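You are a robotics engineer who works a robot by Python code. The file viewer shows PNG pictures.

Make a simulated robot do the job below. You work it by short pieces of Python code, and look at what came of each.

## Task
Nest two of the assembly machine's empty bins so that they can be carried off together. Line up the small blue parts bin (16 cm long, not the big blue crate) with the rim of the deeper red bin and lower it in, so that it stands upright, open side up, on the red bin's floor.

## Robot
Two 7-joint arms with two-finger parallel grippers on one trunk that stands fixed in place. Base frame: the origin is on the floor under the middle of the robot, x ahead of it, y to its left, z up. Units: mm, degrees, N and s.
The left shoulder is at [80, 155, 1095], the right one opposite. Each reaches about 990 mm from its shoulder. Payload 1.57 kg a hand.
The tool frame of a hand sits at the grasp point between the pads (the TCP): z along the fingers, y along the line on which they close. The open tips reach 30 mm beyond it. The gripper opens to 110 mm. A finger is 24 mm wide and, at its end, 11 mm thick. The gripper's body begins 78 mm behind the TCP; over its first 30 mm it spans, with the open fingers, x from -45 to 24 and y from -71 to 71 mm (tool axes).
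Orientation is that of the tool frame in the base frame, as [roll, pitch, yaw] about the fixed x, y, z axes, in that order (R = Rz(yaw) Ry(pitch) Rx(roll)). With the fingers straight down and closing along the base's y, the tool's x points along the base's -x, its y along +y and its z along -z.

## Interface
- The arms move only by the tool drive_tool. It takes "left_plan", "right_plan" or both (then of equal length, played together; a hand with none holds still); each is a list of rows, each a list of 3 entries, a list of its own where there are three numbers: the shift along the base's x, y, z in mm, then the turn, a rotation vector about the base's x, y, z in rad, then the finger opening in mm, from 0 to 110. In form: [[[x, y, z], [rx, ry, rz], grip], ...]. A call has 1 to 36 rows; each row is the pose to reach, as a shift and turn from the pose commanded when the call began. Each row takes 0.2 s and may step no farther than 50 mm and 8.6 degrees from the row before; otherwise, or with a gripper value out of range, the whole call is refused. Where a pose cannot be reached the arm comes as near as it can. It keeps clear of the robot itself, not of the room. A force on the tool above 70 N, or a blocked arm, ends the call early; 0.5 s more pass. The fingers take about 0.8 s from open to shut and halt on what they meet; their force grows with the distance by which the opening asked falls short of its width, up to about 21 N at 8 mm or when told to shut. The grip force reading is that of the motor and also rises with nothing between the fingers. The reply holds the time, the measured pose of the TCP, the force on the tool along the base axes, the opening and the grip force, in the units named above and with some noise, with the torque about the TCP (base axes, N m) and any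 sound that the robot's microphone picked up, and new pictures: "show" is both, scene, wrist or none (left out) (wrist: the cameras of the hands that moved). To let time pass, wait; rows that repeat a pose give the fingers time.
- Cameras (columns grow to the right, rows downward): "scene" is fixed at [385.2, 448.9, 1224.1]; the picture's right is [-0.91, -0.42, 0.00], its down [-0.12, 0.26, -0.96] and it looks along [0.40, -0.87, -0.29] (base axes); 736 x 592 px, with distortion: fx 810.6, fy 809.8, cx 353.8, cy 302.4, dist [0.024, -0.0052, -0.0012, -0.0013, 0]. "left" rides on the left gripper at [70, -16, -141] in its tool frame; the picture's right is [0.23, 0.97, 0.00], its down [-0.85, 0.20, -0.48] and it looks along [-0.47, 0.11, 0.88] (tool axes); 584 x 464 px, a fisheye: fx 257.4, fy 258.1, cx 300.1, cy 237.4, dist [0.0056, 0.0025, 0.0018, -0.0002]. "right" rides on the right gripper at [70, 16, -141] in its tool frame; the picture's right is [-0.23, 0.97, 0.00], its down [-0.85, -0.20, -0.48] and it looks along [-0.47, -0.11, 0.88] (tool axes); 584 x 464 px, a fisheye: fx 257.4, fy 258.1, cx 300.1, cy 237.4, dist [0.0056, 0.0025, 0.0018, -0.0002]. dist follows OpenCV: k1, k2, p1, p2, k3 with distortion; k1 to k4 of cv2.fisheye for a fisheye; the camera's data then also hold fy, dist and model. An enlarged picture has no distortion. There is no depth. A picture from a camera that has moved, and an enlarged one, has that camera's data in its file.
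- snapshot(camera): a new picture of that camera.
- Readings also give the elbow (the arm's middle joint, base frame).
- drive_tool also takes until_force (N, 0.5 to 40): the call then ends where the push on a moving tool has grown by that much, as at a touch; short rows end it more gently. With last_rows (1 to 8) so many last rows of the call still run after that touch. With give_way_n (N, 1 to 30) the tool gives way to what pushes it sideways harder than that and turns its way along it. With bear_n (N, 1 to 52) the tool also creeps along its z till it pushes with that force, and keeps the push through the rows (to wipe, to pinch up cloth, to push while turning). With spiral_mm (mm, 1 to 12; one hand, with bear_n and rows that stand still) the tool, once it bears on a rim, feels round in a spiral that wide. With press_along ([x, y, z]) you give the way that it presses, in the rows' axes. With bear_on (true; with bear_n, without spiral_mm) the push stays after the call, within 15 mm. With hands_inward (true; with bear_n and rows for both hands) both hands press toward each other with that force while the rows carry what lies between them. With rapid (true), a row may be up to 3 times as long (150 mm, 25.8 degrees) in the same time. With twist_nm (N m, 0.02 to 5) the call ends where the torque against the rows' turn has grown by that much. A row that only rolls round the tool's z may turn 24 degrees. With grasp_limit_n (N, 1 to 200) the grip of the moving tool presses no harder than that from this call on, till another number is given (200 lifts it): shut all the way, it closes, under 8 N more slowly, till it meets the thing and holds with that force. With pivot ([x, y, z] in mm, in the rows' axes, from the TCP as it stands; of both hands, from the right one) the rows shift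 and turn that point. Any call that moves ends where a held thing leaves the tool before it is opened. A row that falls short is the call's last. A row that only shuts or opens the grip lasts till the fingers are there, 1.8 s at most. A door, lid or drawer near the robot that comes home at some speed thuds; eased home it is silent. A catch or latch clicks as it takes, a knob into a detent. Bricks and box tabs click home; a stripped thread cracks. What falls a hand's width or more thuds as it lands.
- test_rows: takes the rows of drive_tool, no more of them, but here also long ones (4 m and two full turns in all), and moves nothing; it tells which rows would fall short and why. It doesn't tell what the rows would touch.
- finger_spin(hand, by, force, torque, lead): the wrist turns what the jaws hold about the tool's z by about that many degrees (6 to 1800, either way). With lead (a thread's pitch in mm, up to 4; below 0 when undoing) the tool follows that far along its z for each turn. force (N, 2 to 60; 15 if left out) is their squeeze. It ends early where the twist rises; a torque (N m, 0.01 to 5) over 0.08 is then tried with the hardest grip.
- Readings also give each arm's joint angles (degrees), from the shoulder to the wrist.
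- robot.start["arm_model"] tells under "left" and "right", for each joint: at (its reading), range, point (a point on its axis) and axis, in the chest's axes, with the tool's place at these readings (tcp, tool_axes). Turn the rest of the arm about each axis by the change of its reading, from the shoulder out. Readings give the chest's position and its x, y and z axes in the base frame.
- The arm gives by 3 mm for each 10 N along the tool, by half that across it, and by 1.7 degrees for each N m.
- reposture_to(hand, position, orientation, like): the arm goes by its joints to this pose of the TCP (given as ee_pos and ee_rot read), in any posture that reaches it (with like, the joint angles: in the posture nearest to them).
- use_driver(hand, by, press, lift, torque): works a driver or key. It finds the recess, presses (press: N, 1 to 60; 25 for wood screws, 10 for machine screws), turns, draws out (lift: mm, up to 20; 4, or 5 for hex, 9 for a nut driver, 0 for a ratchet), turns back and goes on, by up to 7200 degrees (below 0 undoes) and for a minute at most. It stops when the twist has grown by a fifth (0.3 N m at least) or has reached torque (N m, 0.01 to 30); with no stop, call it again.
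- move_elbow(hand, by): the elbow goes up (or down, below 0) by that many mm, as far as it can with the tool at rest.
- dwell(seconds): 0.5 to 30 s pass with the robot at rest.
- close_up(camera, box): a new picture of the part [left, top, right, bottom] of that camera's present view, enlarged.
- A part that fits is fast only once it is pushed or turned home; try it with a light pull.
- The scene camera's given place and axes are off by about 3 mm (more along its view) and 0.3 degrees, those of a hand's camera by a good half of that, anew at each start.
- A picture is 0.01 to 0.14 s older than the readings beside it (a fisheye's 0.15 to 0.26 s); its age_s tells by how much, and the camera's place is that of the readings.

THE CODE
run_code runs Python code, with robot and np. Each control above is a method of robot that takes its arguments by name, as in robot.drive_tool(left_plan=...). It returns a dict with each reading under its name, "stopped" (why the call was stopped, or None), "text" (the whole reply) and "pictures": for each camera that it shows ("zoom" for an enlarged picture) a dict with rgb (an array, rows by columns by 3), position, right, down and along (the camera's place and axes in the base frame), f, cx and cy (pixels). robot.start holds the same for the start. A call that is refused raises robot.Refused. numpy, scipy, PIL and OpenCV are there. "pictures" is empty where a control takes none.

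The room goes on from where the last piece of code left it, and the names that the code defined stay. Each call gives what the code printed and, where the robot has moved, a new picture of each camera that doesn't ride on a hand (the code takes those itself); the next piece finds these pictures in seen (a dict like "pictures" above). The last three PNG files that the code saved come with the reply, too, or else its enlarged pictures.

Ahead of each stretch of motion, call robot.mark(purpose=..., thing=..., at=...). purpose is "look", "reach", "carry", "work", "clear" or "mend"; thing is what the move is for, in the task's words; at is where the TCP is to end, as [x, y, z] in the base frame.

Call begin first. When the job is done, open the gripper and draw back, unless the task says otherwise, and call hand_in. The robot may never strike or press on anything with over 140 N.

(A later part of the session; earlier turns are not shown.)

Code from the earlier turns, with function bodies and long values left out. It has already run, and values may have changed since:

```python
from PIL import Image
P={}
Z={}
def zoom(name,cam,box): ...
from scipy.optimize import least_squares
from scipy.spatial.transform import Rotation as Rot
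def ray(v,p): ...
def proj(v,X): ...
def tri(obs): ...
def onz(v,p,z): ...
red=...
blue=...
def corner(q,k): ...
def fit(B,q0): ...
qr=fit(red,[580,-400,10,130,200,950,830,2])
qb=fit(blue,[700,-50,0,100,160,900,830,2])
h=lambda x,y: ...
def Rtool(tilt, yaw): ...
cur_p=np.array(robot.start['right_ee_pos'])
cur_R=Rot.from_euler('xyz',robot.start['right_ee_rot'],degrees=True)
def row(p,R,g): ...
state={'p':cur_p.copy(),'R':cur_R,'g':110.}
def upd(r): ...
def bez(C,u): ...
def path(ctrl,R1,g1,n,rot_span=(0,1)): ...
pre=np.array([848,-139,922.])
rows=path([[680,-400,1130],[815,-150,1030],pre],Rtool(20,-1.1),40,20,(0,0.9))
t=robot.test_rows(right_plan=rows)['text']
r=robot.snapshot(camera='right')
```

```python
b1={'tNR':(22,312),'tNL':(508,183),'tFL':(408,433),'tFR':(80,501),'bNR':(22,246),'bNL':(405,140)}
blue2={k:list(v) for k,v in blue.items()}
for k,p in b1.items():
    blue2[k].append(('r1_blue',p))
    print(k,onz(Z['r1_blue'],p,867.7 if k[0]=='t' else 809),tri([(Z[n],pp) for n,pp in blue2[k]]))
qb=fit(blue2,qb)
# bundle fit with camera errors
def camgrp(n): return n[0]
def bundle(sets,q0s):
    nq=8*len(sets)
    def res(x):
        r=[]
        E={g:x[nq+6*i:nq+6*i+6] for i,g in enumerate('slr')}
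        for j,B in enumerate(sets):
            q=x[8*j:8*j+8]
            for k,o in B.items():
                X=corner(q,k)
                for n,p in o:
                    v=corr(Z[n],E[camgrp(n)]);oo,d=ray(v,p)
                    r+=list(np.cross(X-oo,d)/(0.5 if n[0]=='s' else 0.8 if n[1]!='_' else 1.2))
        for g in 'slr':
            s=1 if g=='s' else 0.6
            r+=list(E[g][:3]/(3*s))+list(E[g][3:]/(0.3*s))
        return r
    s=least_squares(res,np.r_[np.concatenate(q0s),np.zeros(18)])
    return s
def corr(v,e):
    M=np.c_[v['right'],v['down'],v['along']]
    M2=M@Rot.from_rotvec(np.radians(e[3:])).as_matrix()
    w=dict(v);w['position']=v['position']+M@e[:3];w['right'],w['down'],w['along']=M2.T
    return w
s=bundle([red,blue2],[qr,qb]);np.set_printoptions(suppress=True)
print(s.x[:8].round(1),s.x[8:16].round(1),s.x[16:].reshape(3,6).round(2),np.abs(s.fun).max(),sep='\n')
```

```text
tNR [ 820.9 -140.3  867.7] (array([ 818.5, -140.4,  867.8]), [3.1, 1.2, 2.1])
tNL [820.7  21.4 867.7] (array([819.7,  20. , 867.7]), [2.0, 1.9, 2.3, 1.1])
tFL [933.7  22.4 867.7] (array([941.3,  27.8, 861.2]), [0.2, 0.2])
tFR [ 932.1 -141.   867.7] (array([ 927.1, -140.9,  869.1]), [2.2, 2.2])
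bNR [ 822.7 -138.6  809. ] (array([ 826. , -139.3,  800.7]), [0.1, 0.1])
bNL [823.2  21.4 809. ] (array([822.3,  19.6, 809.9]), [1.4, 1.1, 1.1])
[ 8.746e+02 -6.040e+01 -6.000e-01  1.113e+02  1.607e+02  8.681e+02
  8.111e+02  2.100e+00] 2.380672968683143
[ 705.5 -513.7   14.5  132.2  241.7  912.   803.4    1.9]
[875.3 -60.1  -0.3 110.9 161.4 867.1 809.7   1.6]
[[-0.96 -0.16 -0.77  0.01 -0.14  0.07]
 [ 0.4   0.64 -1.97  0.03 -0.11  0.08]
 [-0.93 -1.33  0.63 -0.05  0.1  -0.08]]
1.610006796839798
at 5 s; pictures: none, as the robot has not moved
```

```python
E_s=s.x[16:22];qr=s.x[:8].copy();qb=s.x[8:16].copy()
state['p']=np.array([844.4,-138.6,924.5])
g=np.array([872.5,-138.6,860.])
rows=path([g],Rtool(20,-0.3),22,7)
rows.append([rows[-1][0],rows[-1][1],0.])
robot.mark(purpose='reach',thing='small blue parts bin',at=g.tolist())
r=robot.drive_tool(right_plan=rows,show='none');upd(r);state['g']=0
def show(r): print(r['stopped'],'\n'.join(l for l in r['text'].split('\n') if not l.startswith(('left','chest'))))
show(r)
zoom('r2_blue','right',[250,40,550,270])
zoom('s2','scene',[0,380,240,580])
```

```text
None time_s: 7.4
right_ee_pos: [875.6, -138.4, 858.1]
right_ee_rot: [-180.0, 20.1, 179.5]
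right_ft_force: [-0.2, -0.3, -0.5]
right_ft_torque: [0.07, 0.01, 0.02]
right_width: 2.6
right_gripper_force: 20.9
right_joint angles: [0.9, 68.1, 6.0, 48.3, -20.8, 44.8, 11.5]
right_elbow: [459.1, -173.9, 1200.2]
right joints allow a turn about the tool's z of: [150.0, -200.0]
r2_blue (584, 584, 3) {'position': array([ 761.5, -119.8,  965.9]), 'right': array([0.22  , 0.9724, 0.0773]), 'down': array([ 0.6364, -0.2032,  0.7441]), 'along': array([ 0.7393, -0.1144, -0.6636]), 'f': 244.2, 'cx': 60.1, 'cy': 523.6, 'age_s': 0.191}
s2 (589, 736, 3) {'position': array([ 385.2,  448.9, 1224.1]), 'right': array([-0.9065, -0.4221,  0.    ]), 'down': array([-0.1222,  0.2625, -0.9572]), 'along': array([ 0.404 , -0.8677, -0.2896]), 'f': 2389.0, 'cx': 1053.2, 'cy': -228.4, 'age_s': 0.085}
at 7 s; pictures: scene, r2_blue.png, s2.png
```

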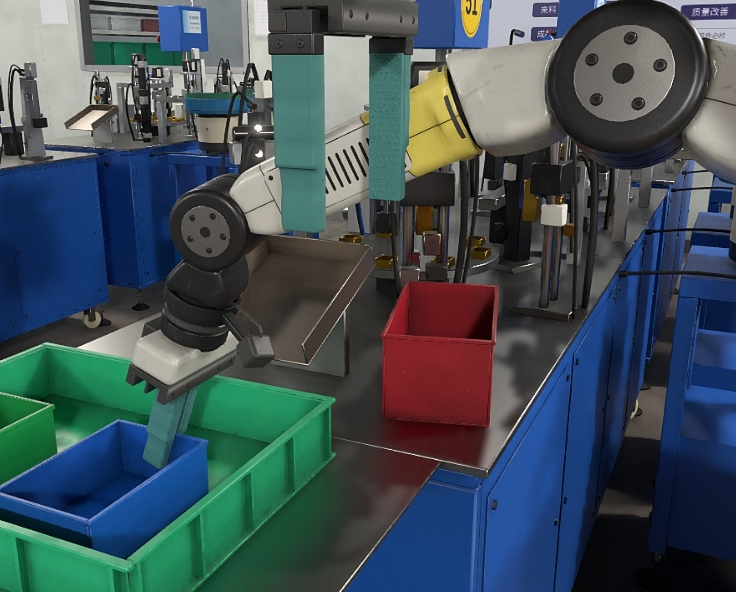

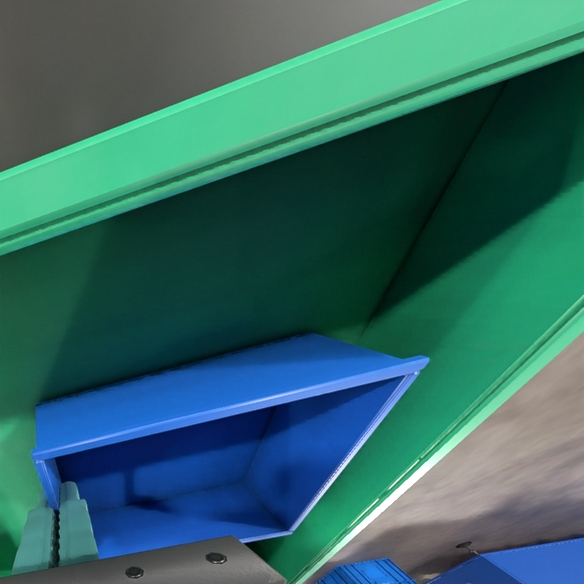

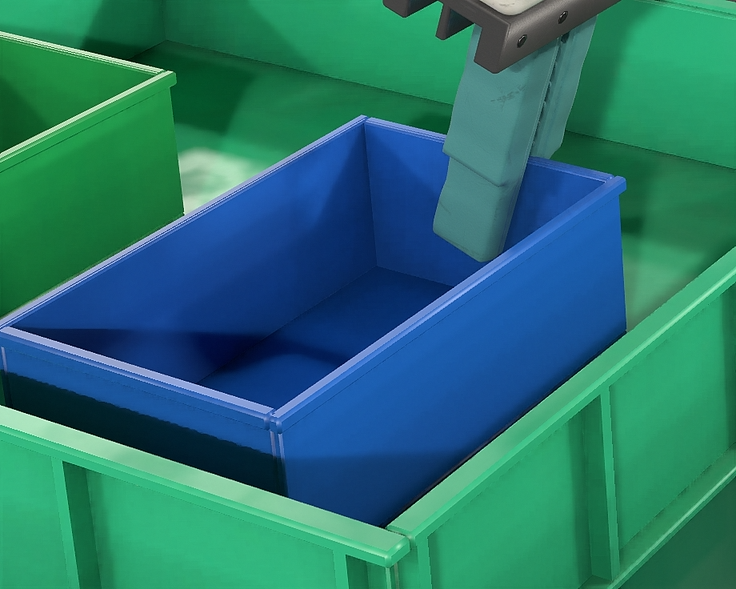

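```python
grasp_p=np.array([875.3,-138.2,857.8]);grasp_R=state['R']
state['p']=grasp_p.copy()
tgt=np.array([835,-160,985.])
rows=path([[875,-139,945],tgt],Rtool(20,1),0,9,(0.5,1))
print(robot.test_rows(right_plan=rows)['text'])
robot.mark(purpose='carry',thing='small blue parts bin',at=tgt.tolist())
r=robot.drive_tool(right_plan=rows,show='none');upd(r);show(r)
zoom('r3_blue','right',[250,40,550,270])
zoom('s3','scene',[0,240,290,470])
```

```text
every row is in reach
None time_s: 9.7
right_ee_pos: [834.9, -161.0, 986.4]
right_ee_rot: [180.0, 20.0, -179.1]
right_ft_force: [-0.6, -1.0, -0.5]
right_ft_torque: [-0.04, -0.02, -0.06]
right_width: 2.7
right_gripper_force: 20.5
right_joint angles: [3.7, 51.7, 10.0, 60.3, -21.7, 49.9, 9.9]
right_elbow: [408.3, -202.7, 1301.4]
right joints allow a turn about the tool's z of: [190.0, -200.0]
r3_blue (584, 584, 3) {'position': array([ 720.7, -146.2, 1095.3]), 'right': array([0.1986, 0.9768, 0.0805]), 'down': array([ 0.6432, -0.1918,  0.7414]), 'along': array([ 0.7396, -0.0954, -0.6663]), 'f': 244.2, 'cx': 60.1, 'cy': 523.6, 'age_s': 0.204}
s3 (589, 736, 3) {'position': array([ 385.2,  448.9, 1224.1]), 'right': array([-0.9065, -0.4221,  0.    ]), 'down': array([-0.1222,  0.2625, -0.9572]), 'along': array([ 0.404 , -0.8677, -0.2896]), 'f': 2071.6, 'cx': 898.7, 'cy': 159.7, 'age_s': 0.065}
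at 10 s; pictures: scene, r3_blue.png, s3.png
```

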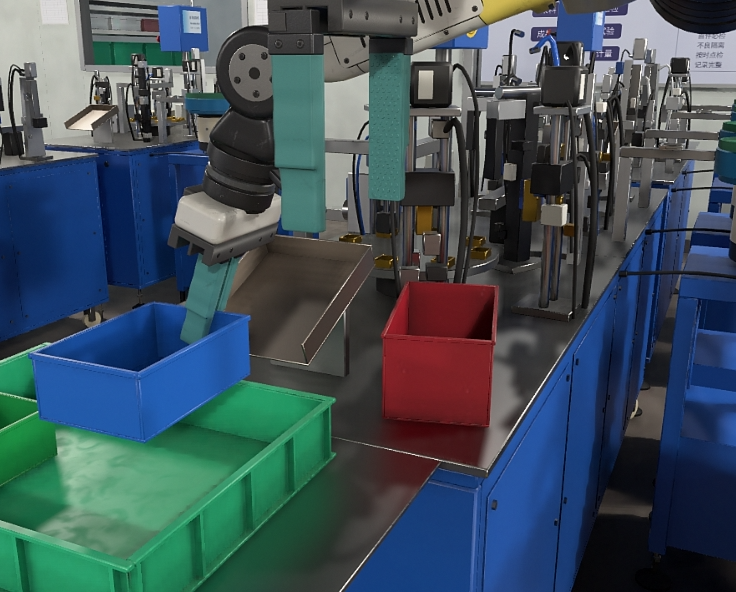

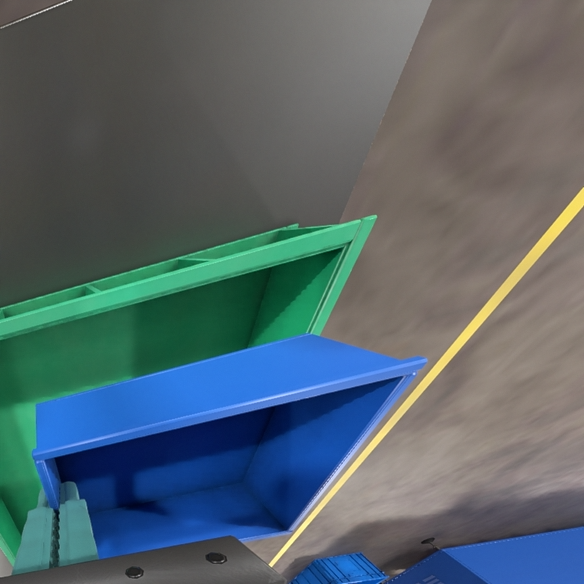

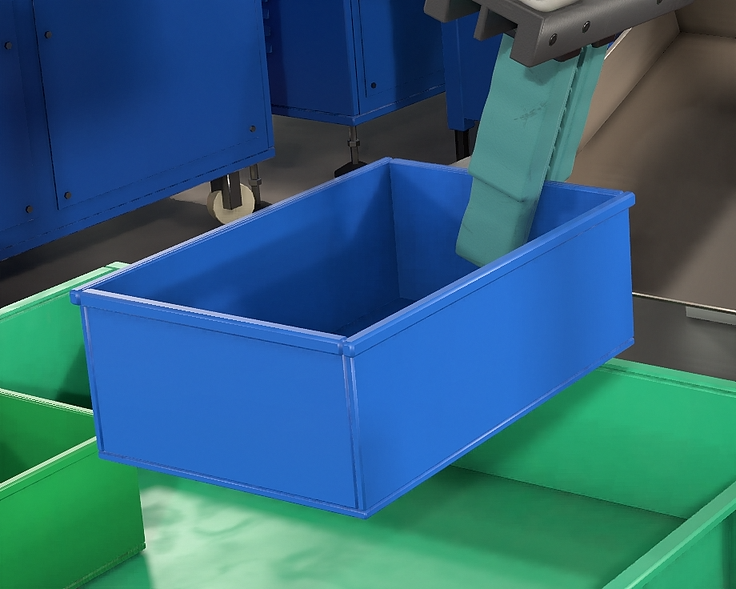

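```python
state['p']=np.array([834.9,-160.7,986.2])
hov=np.array([721.6,-576,984.])
rows=path([[725,-200,1015],[672,-330,1020],[700,-490,1000],hov],Rtool(20,14.4),0,17,(0,0.85))
for r_ in rows: print((np.array(r_[0])+state['p']).round(0))
t=robot.test_rows(right_plan=rows)['text'];print(t)
pp=np.array([np.array(r_[0])+state['p'] for r_ in rows])
ok=all((p[1]>-285) or (p[0]<730) for p in pp);print(ok)
if ok and 'every row' in t:
    robot.mark(purpose='carry',thing='small blue parts bin',at=hov.tolist())
    r=robot.drive_tool(right_plan=rows,show='none');upd(r);show(r)
    v=robot.snapshot(camera='right')['pictures']['right'];P['r4']=v
    Image.fromarray(v['rgb']).resize((1168,928),Image.LANCZOS).save('r4.png')
    zoom('s4','scene',[360,200,525,360])
    zoom('l4','left',[15,120,135,220])
```

```text
[ 831. -162.  987.]
[ 821. -167.  990.]
[ 804. -176.  994.]
[ 783. -191.  999.]
[ 760. -213. 1004.]
[ 739. -243. 1007.]
[ 722. -280. 1010.]
[ 710. -321. 1010.]
[ 703. -364. 1008.]
[ 700. -407. 1006.]
[ 701. -448. 1002.]
[ 704. -485.  998.]
[ 709. -516.  994.]
[ 714. -542.  990.]
[ 718. -561.  987.]
[ 721. -572.  985.]
[ 722. -576.  984.]
every row is in reach
True
None time_s: 14.2
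right_ee_pos: [721.1, -575.9, 983.4]
right_ee_rot: [180.0, 20.2, -165.2]
right_ft_force: [0.2, -0.3, -1.3]
right_ft_torque: [-0.04, 0.0, -0.01]
right_width: 2.7
right_gripper_force: 20.9
right_joint angles: [44.3, 56.3, 21.7, 42.1, -10.8, 65.0, -48.2]
right_elbow: [338.4, -413.8, 1243.9]
right joints allow a turn about the tool's z of: [230.0, -130.0]
s4 (589, 736, 3) {'position': array([ 385.2,  448.9, 1224.1]), 'right': array([-0.9065, -0.4221,  0.    ]), 'down': array([-0.1222,  0.2625, -0.9572]), 'along': array([ 0.404 , -0.8677, -0.2896]), 'f': 2981.4, 'cx': 41.7, 'cy': 376.5, 'age_s': 0.075}
l4 (584, 584, 3) {'position': array([ 536. ,  -26.8, 1299.8]), 'right': array([-0.227 ,  0.9738,  0.0025]), 'down': array([0.8559, 0.1984, 0.4776]), 'along': array([ 0.4647,  0.1105, -0.8786]), 'f': 282.7, 'cx': 606.0, 'cy': 606.0, 'age_s': 0.205}
at 14 s; pictures: scene, r4.png, s4.png, l4.png
```

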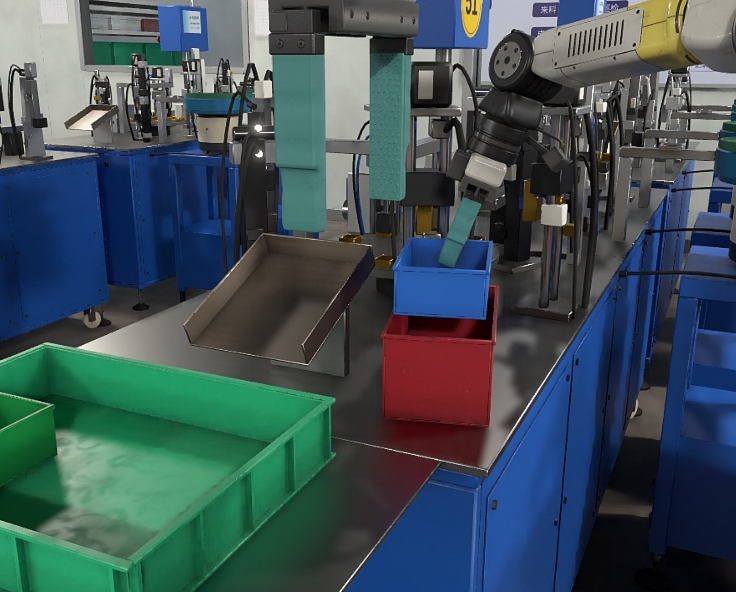

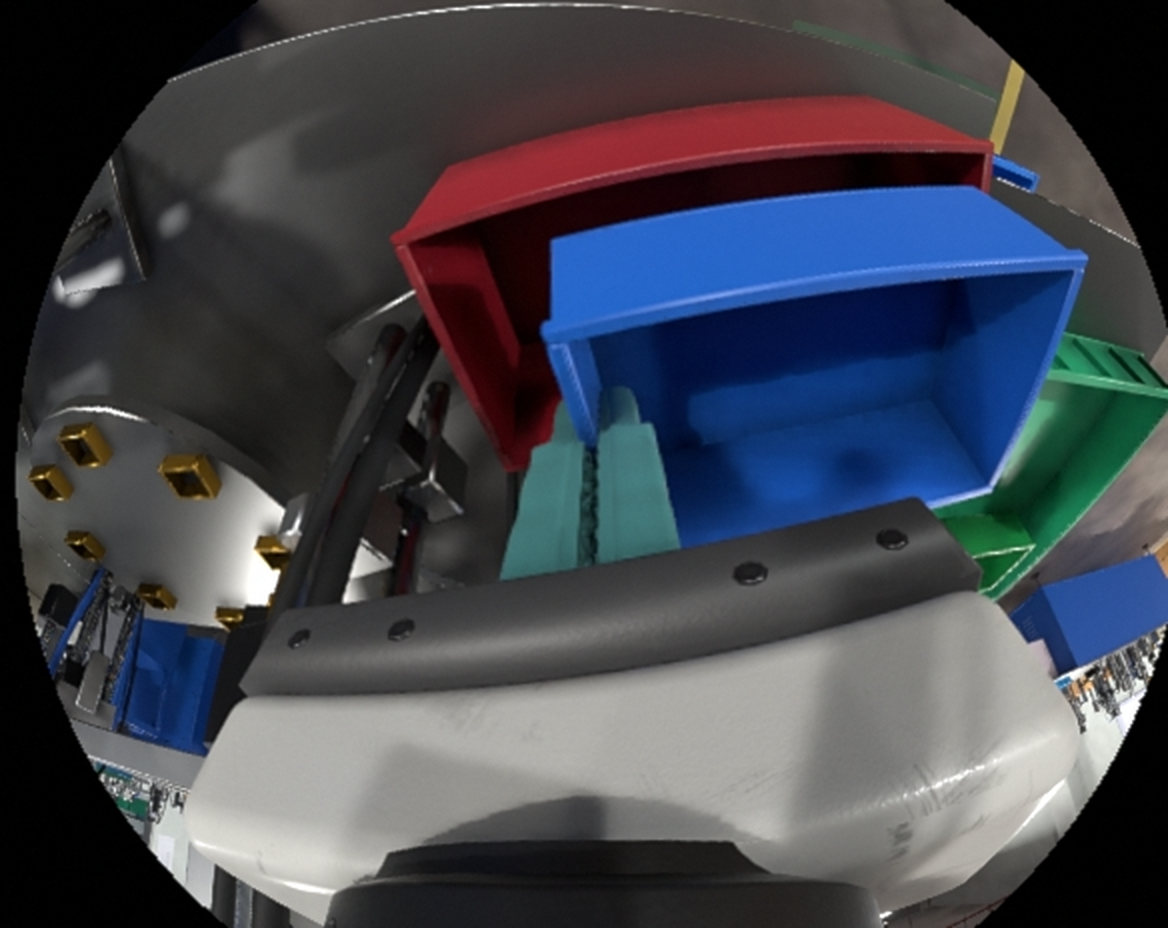

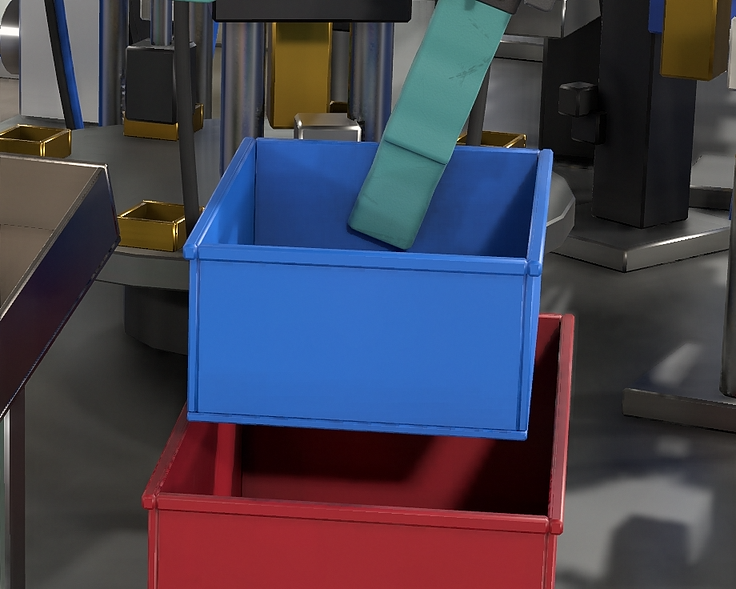

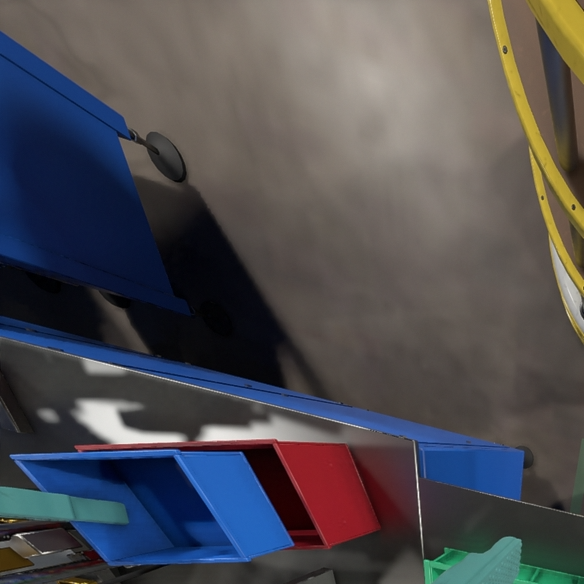

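```python
E={g:s.x[16+6*i:22+6*i] for i,g in enumerate('slr')}
Z['r4']=P['r4']
C=lambda n:corr(Z[n],E[n[0]])
def inred(X):
    a=np.radians(qr[2]);d=np.array(X[:2])-qr[:2]
    return np.array([d[0]*np.cos(a)+d[1]*np.sin(a),-d[0]*np.sin(a)+d[1]*np.cos(a),X[2]]).round(1)
bh={'tNL':[('s4',(542,262)),('l4',(179,450)),('r4',h(1086,256))],
'tFL':[('s4',(183,247)),('l4',(250,561)),('r4',h(992,491))],
'tNR':[('s4',(553,150)),('l4',(10,456)),('r4',h(542,331))],
'tFR':[('s4',(245,138)),('l4',(110,566))],
'bNL':[('s4',(527,440)),('l4',(242,452)),('r4',h(975,185))],
'bFL':[('s4',(187,420)),('l4',(294,546))]}
for k,o in bh.items():
    X,e=tri([(C(n),p) for n,p in o]);print('blue',k,inred(X),e)
rh={'tNL':[('s4',(563,521)),('l4',(276,440)),('r4',h(993,145))],
'tFL':[('s4',(142,497)),('l4',(329,547))],
'tNR':[('s4',(575,315)),('l4',(75,446)),('r4',h(391,238))],
'tFR':[('s_red',(243,56)),('l_red',(162,552)),('r4',h(505,472))],
'bNL':[('s_red',(529,561)),('l4',(346,444)),('r4',h(868,96))]}
for k,o in rh.items():
    X,e=tri([(C(n),p) for n,p in o]);print('red',k,inred(X),e)
# nearest machine parts
print('cable foot',inred(onz(C('r4'),h(395,330),810)),'plate corner',inred(onz(C('r4'),h(328,345),812)))
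X,e=tri([(C('r4'),h(440,490)),(C('s_red2'),(345,45))]);print('block',X,inred(X),e)
```

```text
blue tNL [-55.6  98.  987.5] [1.4, 1.2, 0.6]
blue tFL [ 57.4  98.5 988.4] [0.3, 0.6, 0.4]
blue tNR [-55.2 -67.1 988.5] [0.4, 0.4, 0.0]
blue tFR [ 57.8 -66.1 989.1] [0.7, 0.7]
blue bNL [-54.2  95.1 929.4] [0.5, 0.3, 0.7]
blue bFL [ 56.3  93.5 929.4] [0.4, 0.4]
red tNL [-66.2 120.3 910.4] [1.1, 1.0, 0.5]
red tFL [ 65.2 121.5 911.6] [1.0, 1.0]
red tNR [ -66.1 -123.3  910.9] [0.5, 0.6, 0.5]
red tFR [  66.6 -123.4  911. ] [0.4, 1.0, 0.6]
red bNL [-64.6 118.3 803.1] [0.6, 0.4, 0.8]
cable foot [  22.2 -190.6  810. ] plate corner [  15.3 -239.7  812. ]
block [ 773.  -643.8  930.3] [  32.8 -142.9  930.3] [12.3, 12.3]
at 14 s; pictures: none, as the robot has not moved
```

```python
Z['s0']=P['scene']
def poly(pts,n=60):
    pts=np.array(pts,float);t=np.linspace(0,len(pts)-1,n)
    return np.c_[np.interp(t,range(len(pts)),pts[:,0]),np.interp(t,range(len(pts)),pts[:,1])]
cs=poly([(327,505),(336,430),(340,350),(338,280),(330,225)])
for p in [(375,380),(340,450),(310,520),(285,590),(365,460),(335,540),(320,595)]:
    best=min((tri([(C('r4'),h(*p)),(C('s_mach'),tuple(c))]) for c in cs),key=lambda a:a[1][0])
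    print(p,inred(best[0]),best[1])
# half width of the hand's white housing from its outline in the hand camera
o,d=ray(P['r4'],h(185,820));Rt=state['R'].inv()
ot=Rt.apply(o-state['p']);dt=Rt.apply(d)
for x in (24,15,0): print((ot+dt*(x-ot[0])/dt[0]).round(0))
```

```text
(375, 380) [  -6.1 -161.   910. ] [0.5, 0.5]
(340, 450) [  -8.5 -164.5  953.4] [0.7, 0.7]
(310, 520) [  -9.8 -166.2  988.5] [0.3, 0.3]
(285, 590) [  -9.9 -168.6 1015.5] [0.9, 0.9]
(365, 460) [ -10.3 -147.9  965.5] [0.3, 0.3]
(335, 540) [ -10.8 -150.5 1000.4] [0.2, 0.2]
(320, 595) [ -11.5 -150.2 1021.8] [0.6, 0.6]
[  24.  -52. -126.]
[  15.  -65. -123.]
[   0.  -87. -118.]
at 14 s; pictures: none, as the robot has not moved
```

```python
zoom('r4m','right',[95,140,265,380])
zoom('s4m','scene',[385,130,545,295])
zoom('l4m','left',[5,130,60,230])
for p in [(243,690),(285,612),(915,498),(980,570),(245,660)]:
    o,d=ray(P['r4'],h(*p));ot=Rt.apply(o-state['p']);dt=Rt.apply(d)
    print(p,[(ot+dt*(x-ot[0])/dt[0]).round(0) for x in (24,20)])
```

```text
r4m (584, 584, 3) {'position': array([ 605.1, -588.9, 1091.7]), 'right': array([-0.0415,  0.9962,  0.0774]), 'down': array([ 0.6666, -0.03  ,  0.7449]), 'along': array([ 0.7443,  0.0825, -0.6628]), 'f': 439.3, 'cx': 580.6, 'cy': 225.3, 'age_s': 0.18}
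s4m (589, 736, 3) {'position': array([ 385.2,  448.9, 1224.1]), 'right': array([-0.9065, -0.4221,  0.    ]), 'down': array([-0.1222,  0.2625, -0.9572]), 'along': array([ 0.404 , -0.8677, -0.2896]), 'f': 2893.9, 'cx': -28.9, 'cy': 614.9, 'age_s': 0.075}
l4m (584, 584, 3) {'position': array([ 536. ,  -26.8, 1299.8]), 'right': array([-0.227 ,  0.9738,  0.0025]), 'down': array([0.8559, 0.1984, 0.4776]), 'along': array([ 0.4647,  0.1105, -0.8786]), 'f': 277.6, 'cx': 595.1, 'cy': 595.1, 'age_s': 0.205}
(243, 690) [array([  24.,  -54., -101.]), array([ 20., -60., -98.])]
(285, 612) [array([ 24., -55., -81.]), array([ 20., -61., -76.])]
(915, 498) [array([ 24.,  56., -81.]), array([ 20.,  60., -76.])]
(980, 570) [array([  24.,   57., -100.]), array([ 20.,  60., -96.])]
(245, 660) [array([ 24., -58., -94.]), array([ 20., -65., -90.])]
at 14 s; pictures: r4m.png, s4m.png, l4m.png
```

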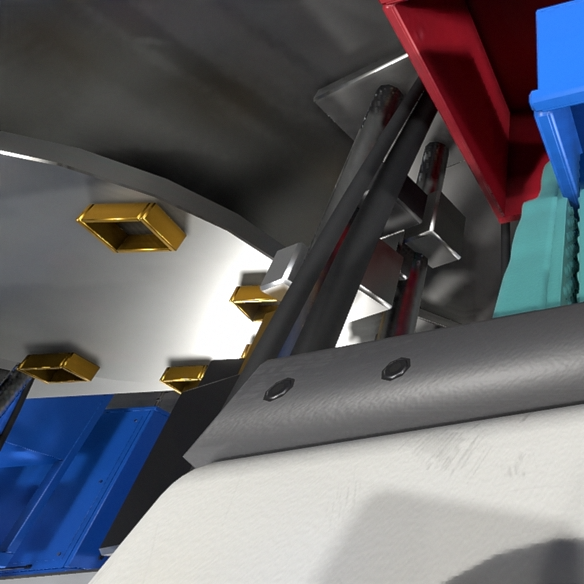

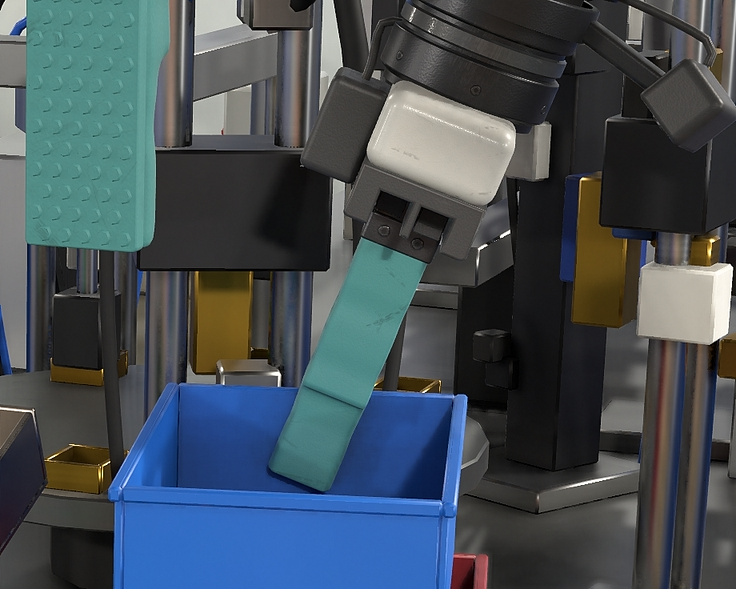

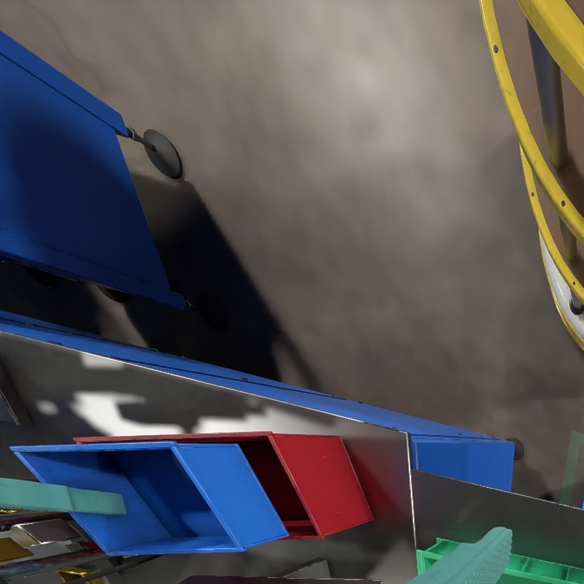

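```python
a=np.radians(qr[2]);ex=np.array([np.cos(a),np.sin(a),0]);ey=np.array([-np.sin(a),np.cos(a),0])
lat=-1.1*ex+4*ey
rows=[]
for dz in np.linspace(12,133,12):
    rows.append([[float(x) for x in lat+np.array([0,0,-dz])],[0.,0.,0.],0.])
print(robot.test_rows(right_plan=rows)['text'])
robot.mark(purpose='carry',thing='small blue parts bin',at=[float(x) for x in state['p']+lat+np.array([0,0,-128])])
r=robot.drive_tool(right_plan=rows,until_force=3.0,show='none');upd(r);show(r)
v=robot.snapshot(camera='right')['pictures']['right'];P['r5']=v
Image.fromarray(v['rgb']).resize((1168,928),Image.LANCZOS).save('r5.png')
zoom('s5','scene',[360,265,525,435])
zoom('l5','left',[15,120,135,220])
```

```text
every row is in reach
stopped in row 12 (right hand): the force on the tool changed by as much as was asked; the commanded pose now lies on the row's line, as far along as the tool got time_s: 20.2
right_ee_pos: [717.1, -570.7, 858.2]
right_ee_rot: [180.0, 20.2, -165.2]
right_ft_force: [0.8, 0.6, -1.3]
right_ft_torque: [-0.01, 0.02, -0.02]
right_width: 2.7
right_gripper_force: 20.8
right_joint angles: [46.7, 62.9, 22.5, 49.8, -13.4, 51.6, -48.8]
right_elbow: [340.9, -430.6, 1202.7]
right joints allow a turn about the tool's z of: [240.0, -140.0]
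stopped in row 12 (right hand): the force on the tool changed by as much as was asked; the commanded pose now lies on the row's line, as far along as the tool got
s5 (589, 736, 3) {'position': array([ 385.2,  448.9, 1224.1]), 'right': array([-0.9065, -0.4221,  0.    ]), 'down': array([-0.1222,  0.2625, -0.9572]), 'along': array([ 0.404 , -0.8677, -0.2896]), 'f': 2804.6, 'cx': 61.1, 'cy': 129.4, 'age_s': 0.082}
l5 (584, 584, 3) {'position': array([ 536.1,  -26.8, 1299.8]), 'right': array([-0.227 ,  0.9738,  0.0025]), 'down': array([0.8559, 0.1984, 0.4775]), 'along': array([ 0.4646,  0.1106, -0.8786]), 'f': 282.7, 'cx': 606.0, 'cy': 606.0, 'age_s': 0.212}
at 20 s; pictures: scene, r5.png, s5.png, l5.png
```

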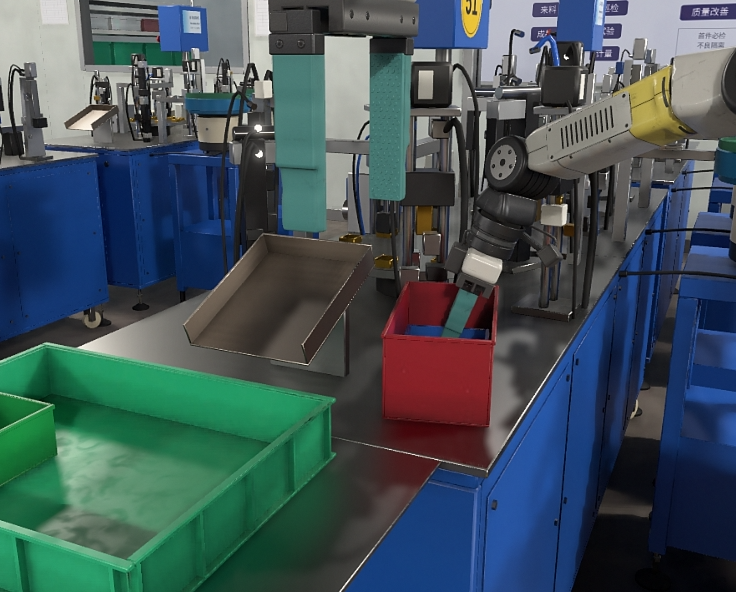

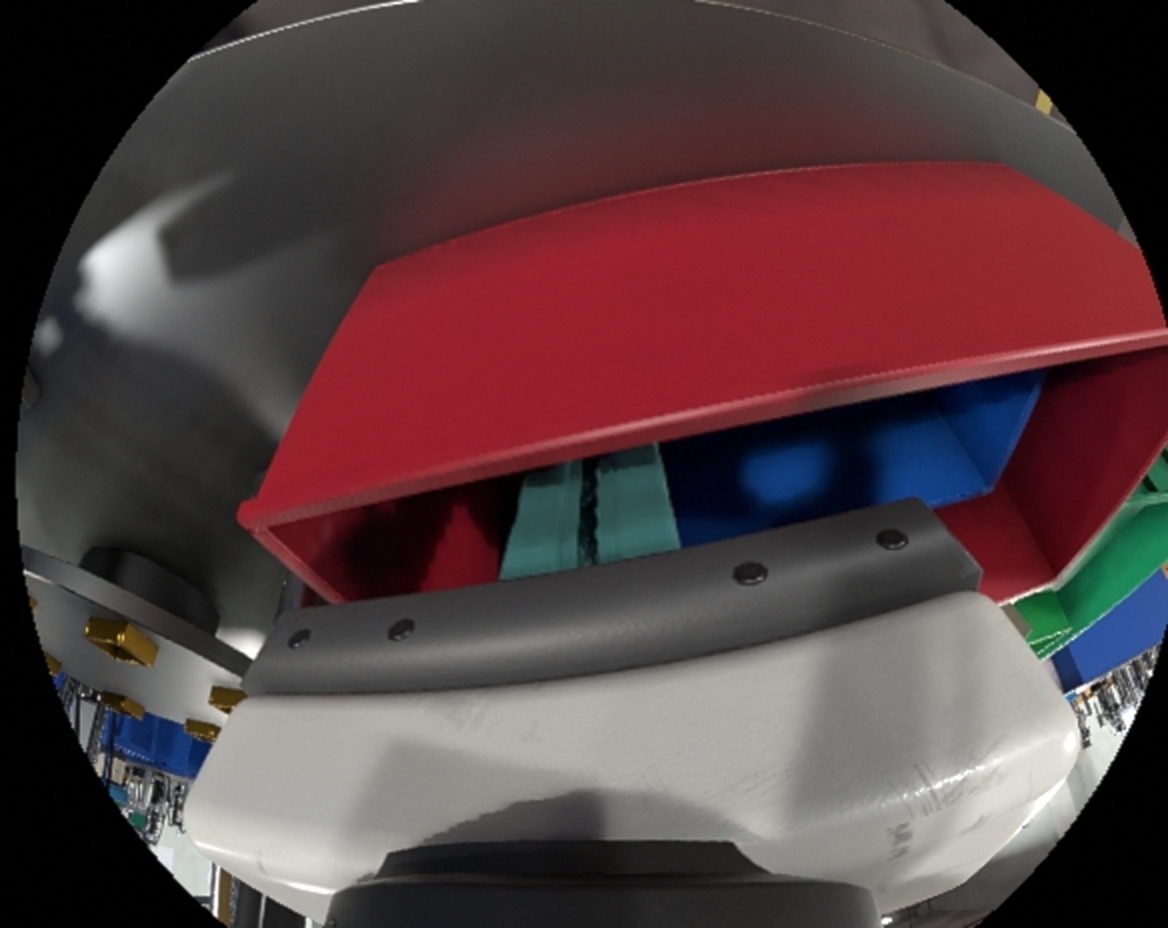

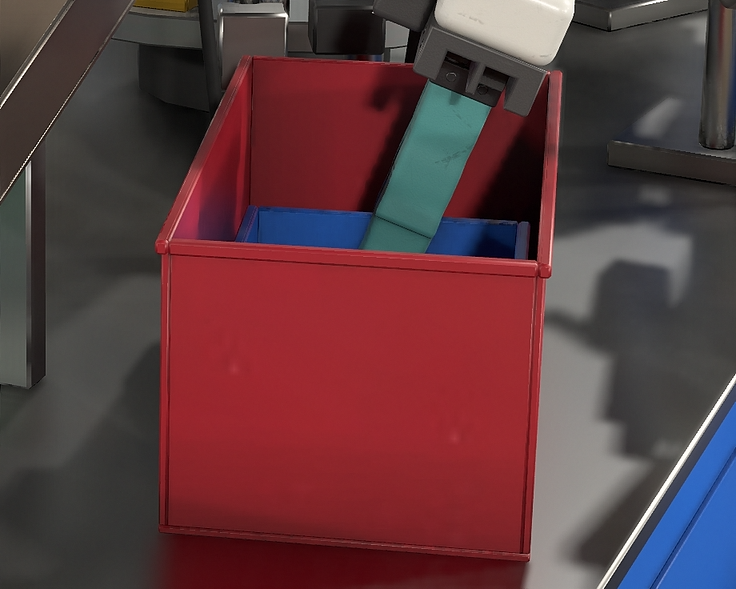

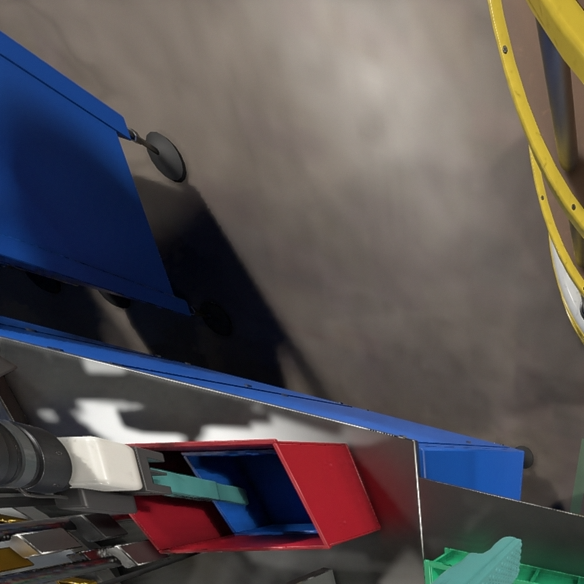

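```python
p0=state['p'].copy();state['g']=24
end=np.array([625,-555,1075.])
rows=[[[0.,0.,-0.5],[0.,0.,0.],24.]]+path([p0+[0,0,120],p0+[-5,3,185],end],None,24,12)
for r_ in rows:
    z=p0[2]+r_[0][2]
    if z>975: r_[2]=float(24+ (70-24)*min(1,(z-975)/95))
    print(inred(p0+r_[0]),round(r_[2]))
t=robot.test_rows(right_plan=rows)['text'];print(t)
if 'every row' in t:
    robot.mark(purpose='clear',thing='small blue parts bin',at=end.tolist())
    r=robot.drive_tool(right_plan=rows,show='none');upd(r);show(r)
    v=robot.snapshot(camera='right')['pictures']['right'];P['r6']=v
    Image.fromarray(v['rgb']).resize((1168,928),Image.LANCZOS).save('r6.png')
    zoom('s6','scene',[360,265,525,435])
    zoom('l6','left',[15,120,135,220])
```

```text
[ -3.  -58.1 857.7] 24
[ -3.  -58.1 862.6] 24
[ -3.1 -58.1 875.4] 24
[ -3.3 -57.9 895.8] 24
[ -4.1 -57.4 922.3] 24
[ -6.2 -56.2 953.2] 24
[-11.5 -53.6 985.8] 29
[ -21.9  -48.6 1016.9] 44
[ -38.3  -41.3 1042. ] 56
[ -57.2  -33.  1058.7] 65
[ -73.6  -26.  1068.5] 69
[ -84.5  -21.4 1073.5] 70
[ -88.3  -19.8 1075. ] 70
every row is in reach
None time_s: 23.6
right_ee_pos: [626.0, -554.2, 1076.1]
right_ee_rot: [-179.9, 20.0, -165.5]
right_ft_force: [-0.9, 0.4, -0.4]
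right_ft_torque: [0.01, 0.0, 0.05]
right_width: 69.0
right_gripper_force: 0.1
right_joint angles: [53.5, 35.4, 25.0, 67.5, -7.1, 61.4, -48.8]
right_elbow: [244.8, -396.8, 1359.5]
right joints allow a turn about the tool's z of: [240.0, -140.0]
s6 (589, 736, 3) {'position': array([ 385.2,  448.9, 1224.1]), 'right': array([-0.9065, -0.4221,  0.    ]), 'down': array([-0.1222,  0.2625, -0.9572]), 'along': array([ 0.404 , -0.8677, -0.2896]), 'f': 2804.6, 'cx': 61.1, 'cy': 129.4, 'age_s': 0.06}
l6 (584, 584, 3) {'position': array([ 536.1,  -26.8, 1299.8]), 'right': array([-0.2269,  0.9739,  0.0026]), 'down': array([0.856 , 0.1983, 0.4774]), 'along': array([ 0.4645,  0.1105, -0.8787]), 'f': 282.7, 'cx': 606.0, 'cy': 606.0, 'age_s': 0.224}
at 24 s; pictures: scene, r6.png, s6.png, l6.png
```

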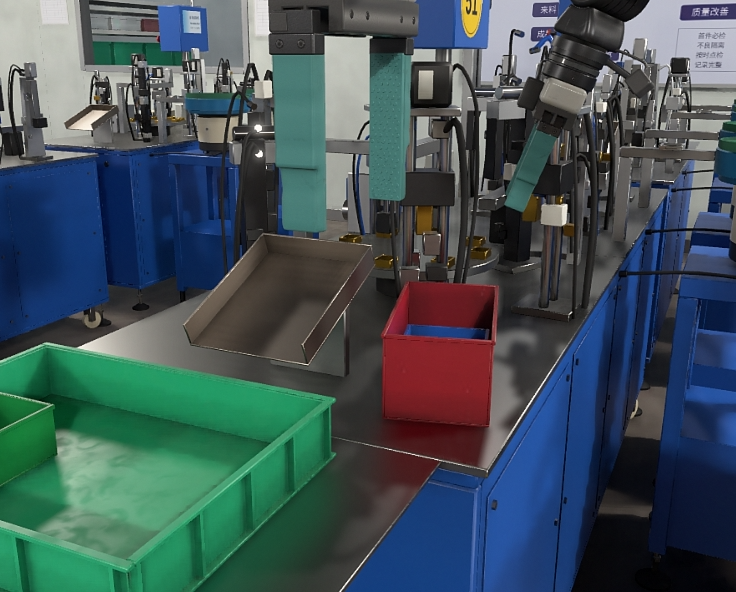

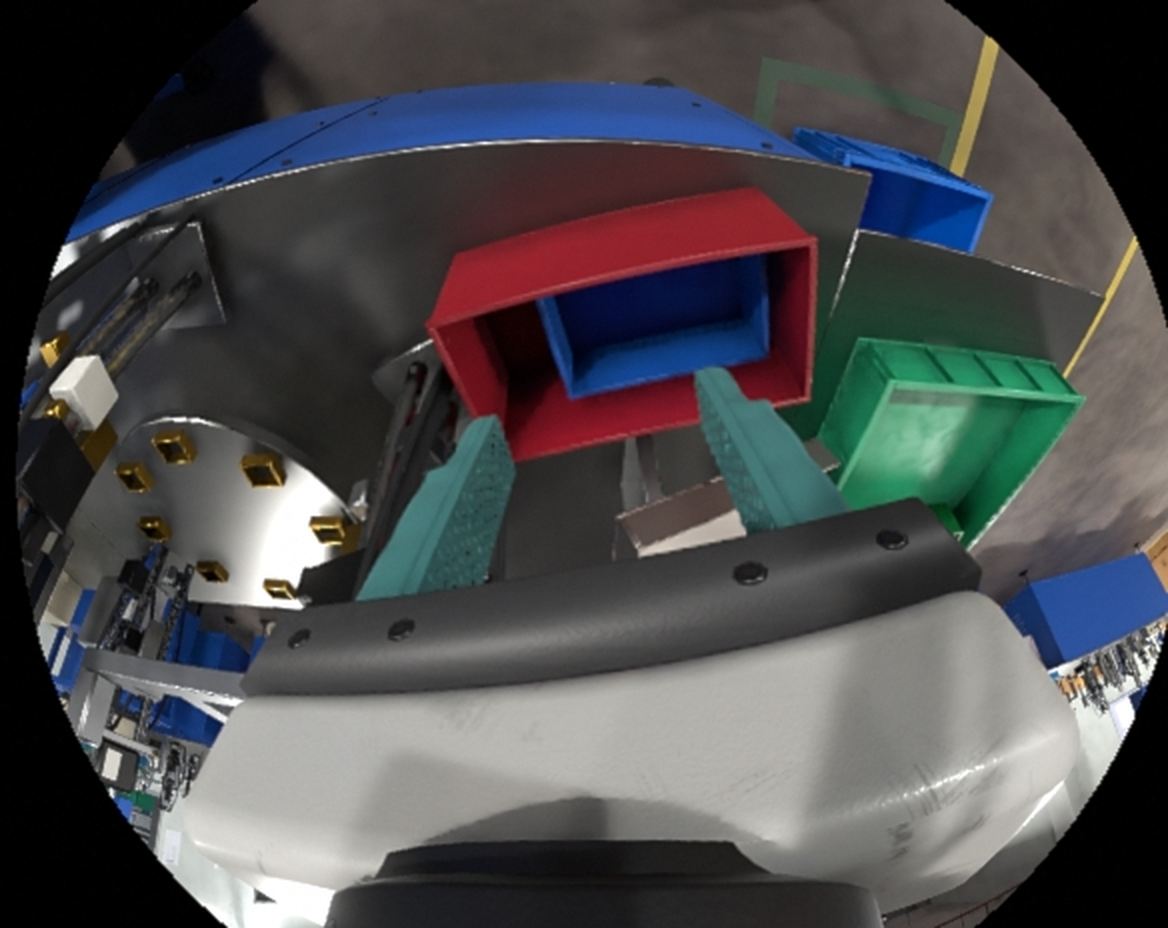

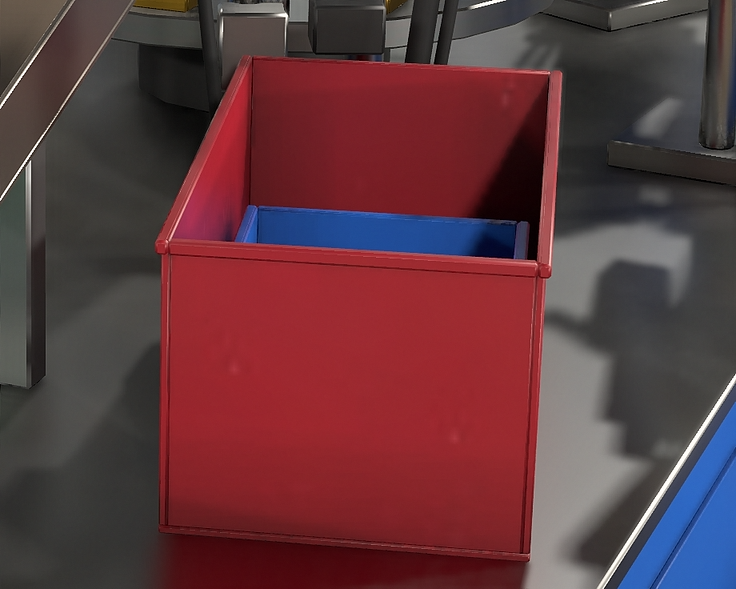

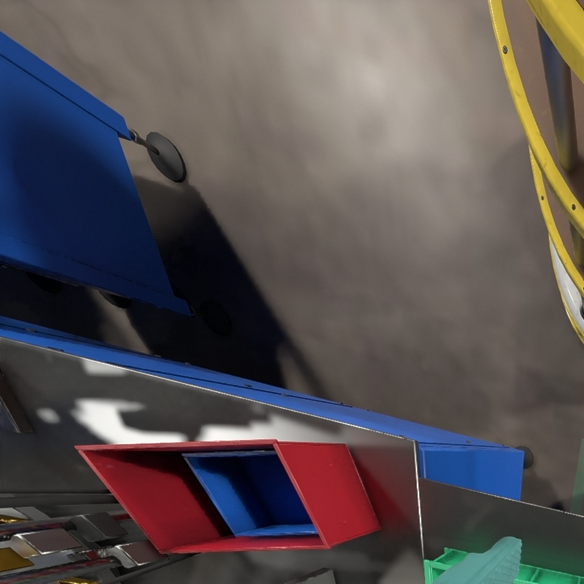

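```python
Z['r6']=P['r6']
for k,o in {'tFR':[('s6',(248,206)),('l6',(236,536)),('r6',h(571,399))],'tNR':[('s6',(529,222)),('l6',(181,454))]}.items():
    X,e=tri([(C(n),p) for n,p in o]);print(k,inred(X),e)
for z in (860,864,868): print('tFL',inred(onz(C('r6'),h(770,357),z)),'tFR',inred(onz(C('r6'),h(571,399),z)))
```

```text
tFR [ 55.4 -58.5 866.2] [0.5, 0.1, 0.5]
tNR [-56.2 -61.4 865.5] [0.2, 0.2]
tFL [ 58.3 106.8 860. ] tFR [ 59.8 -59.5 860. ]
tFL [ 55.1 105.5 864. ] tFR [ 56.6 -58.8 864. ]
tFL [ 51.9 104.1 868. ] tFR [ 53.4 -58.  868. ]
at 24 s; pictures: none, as the robot has not moved
```

Request:
hand_in()

```text
Handed in.
```

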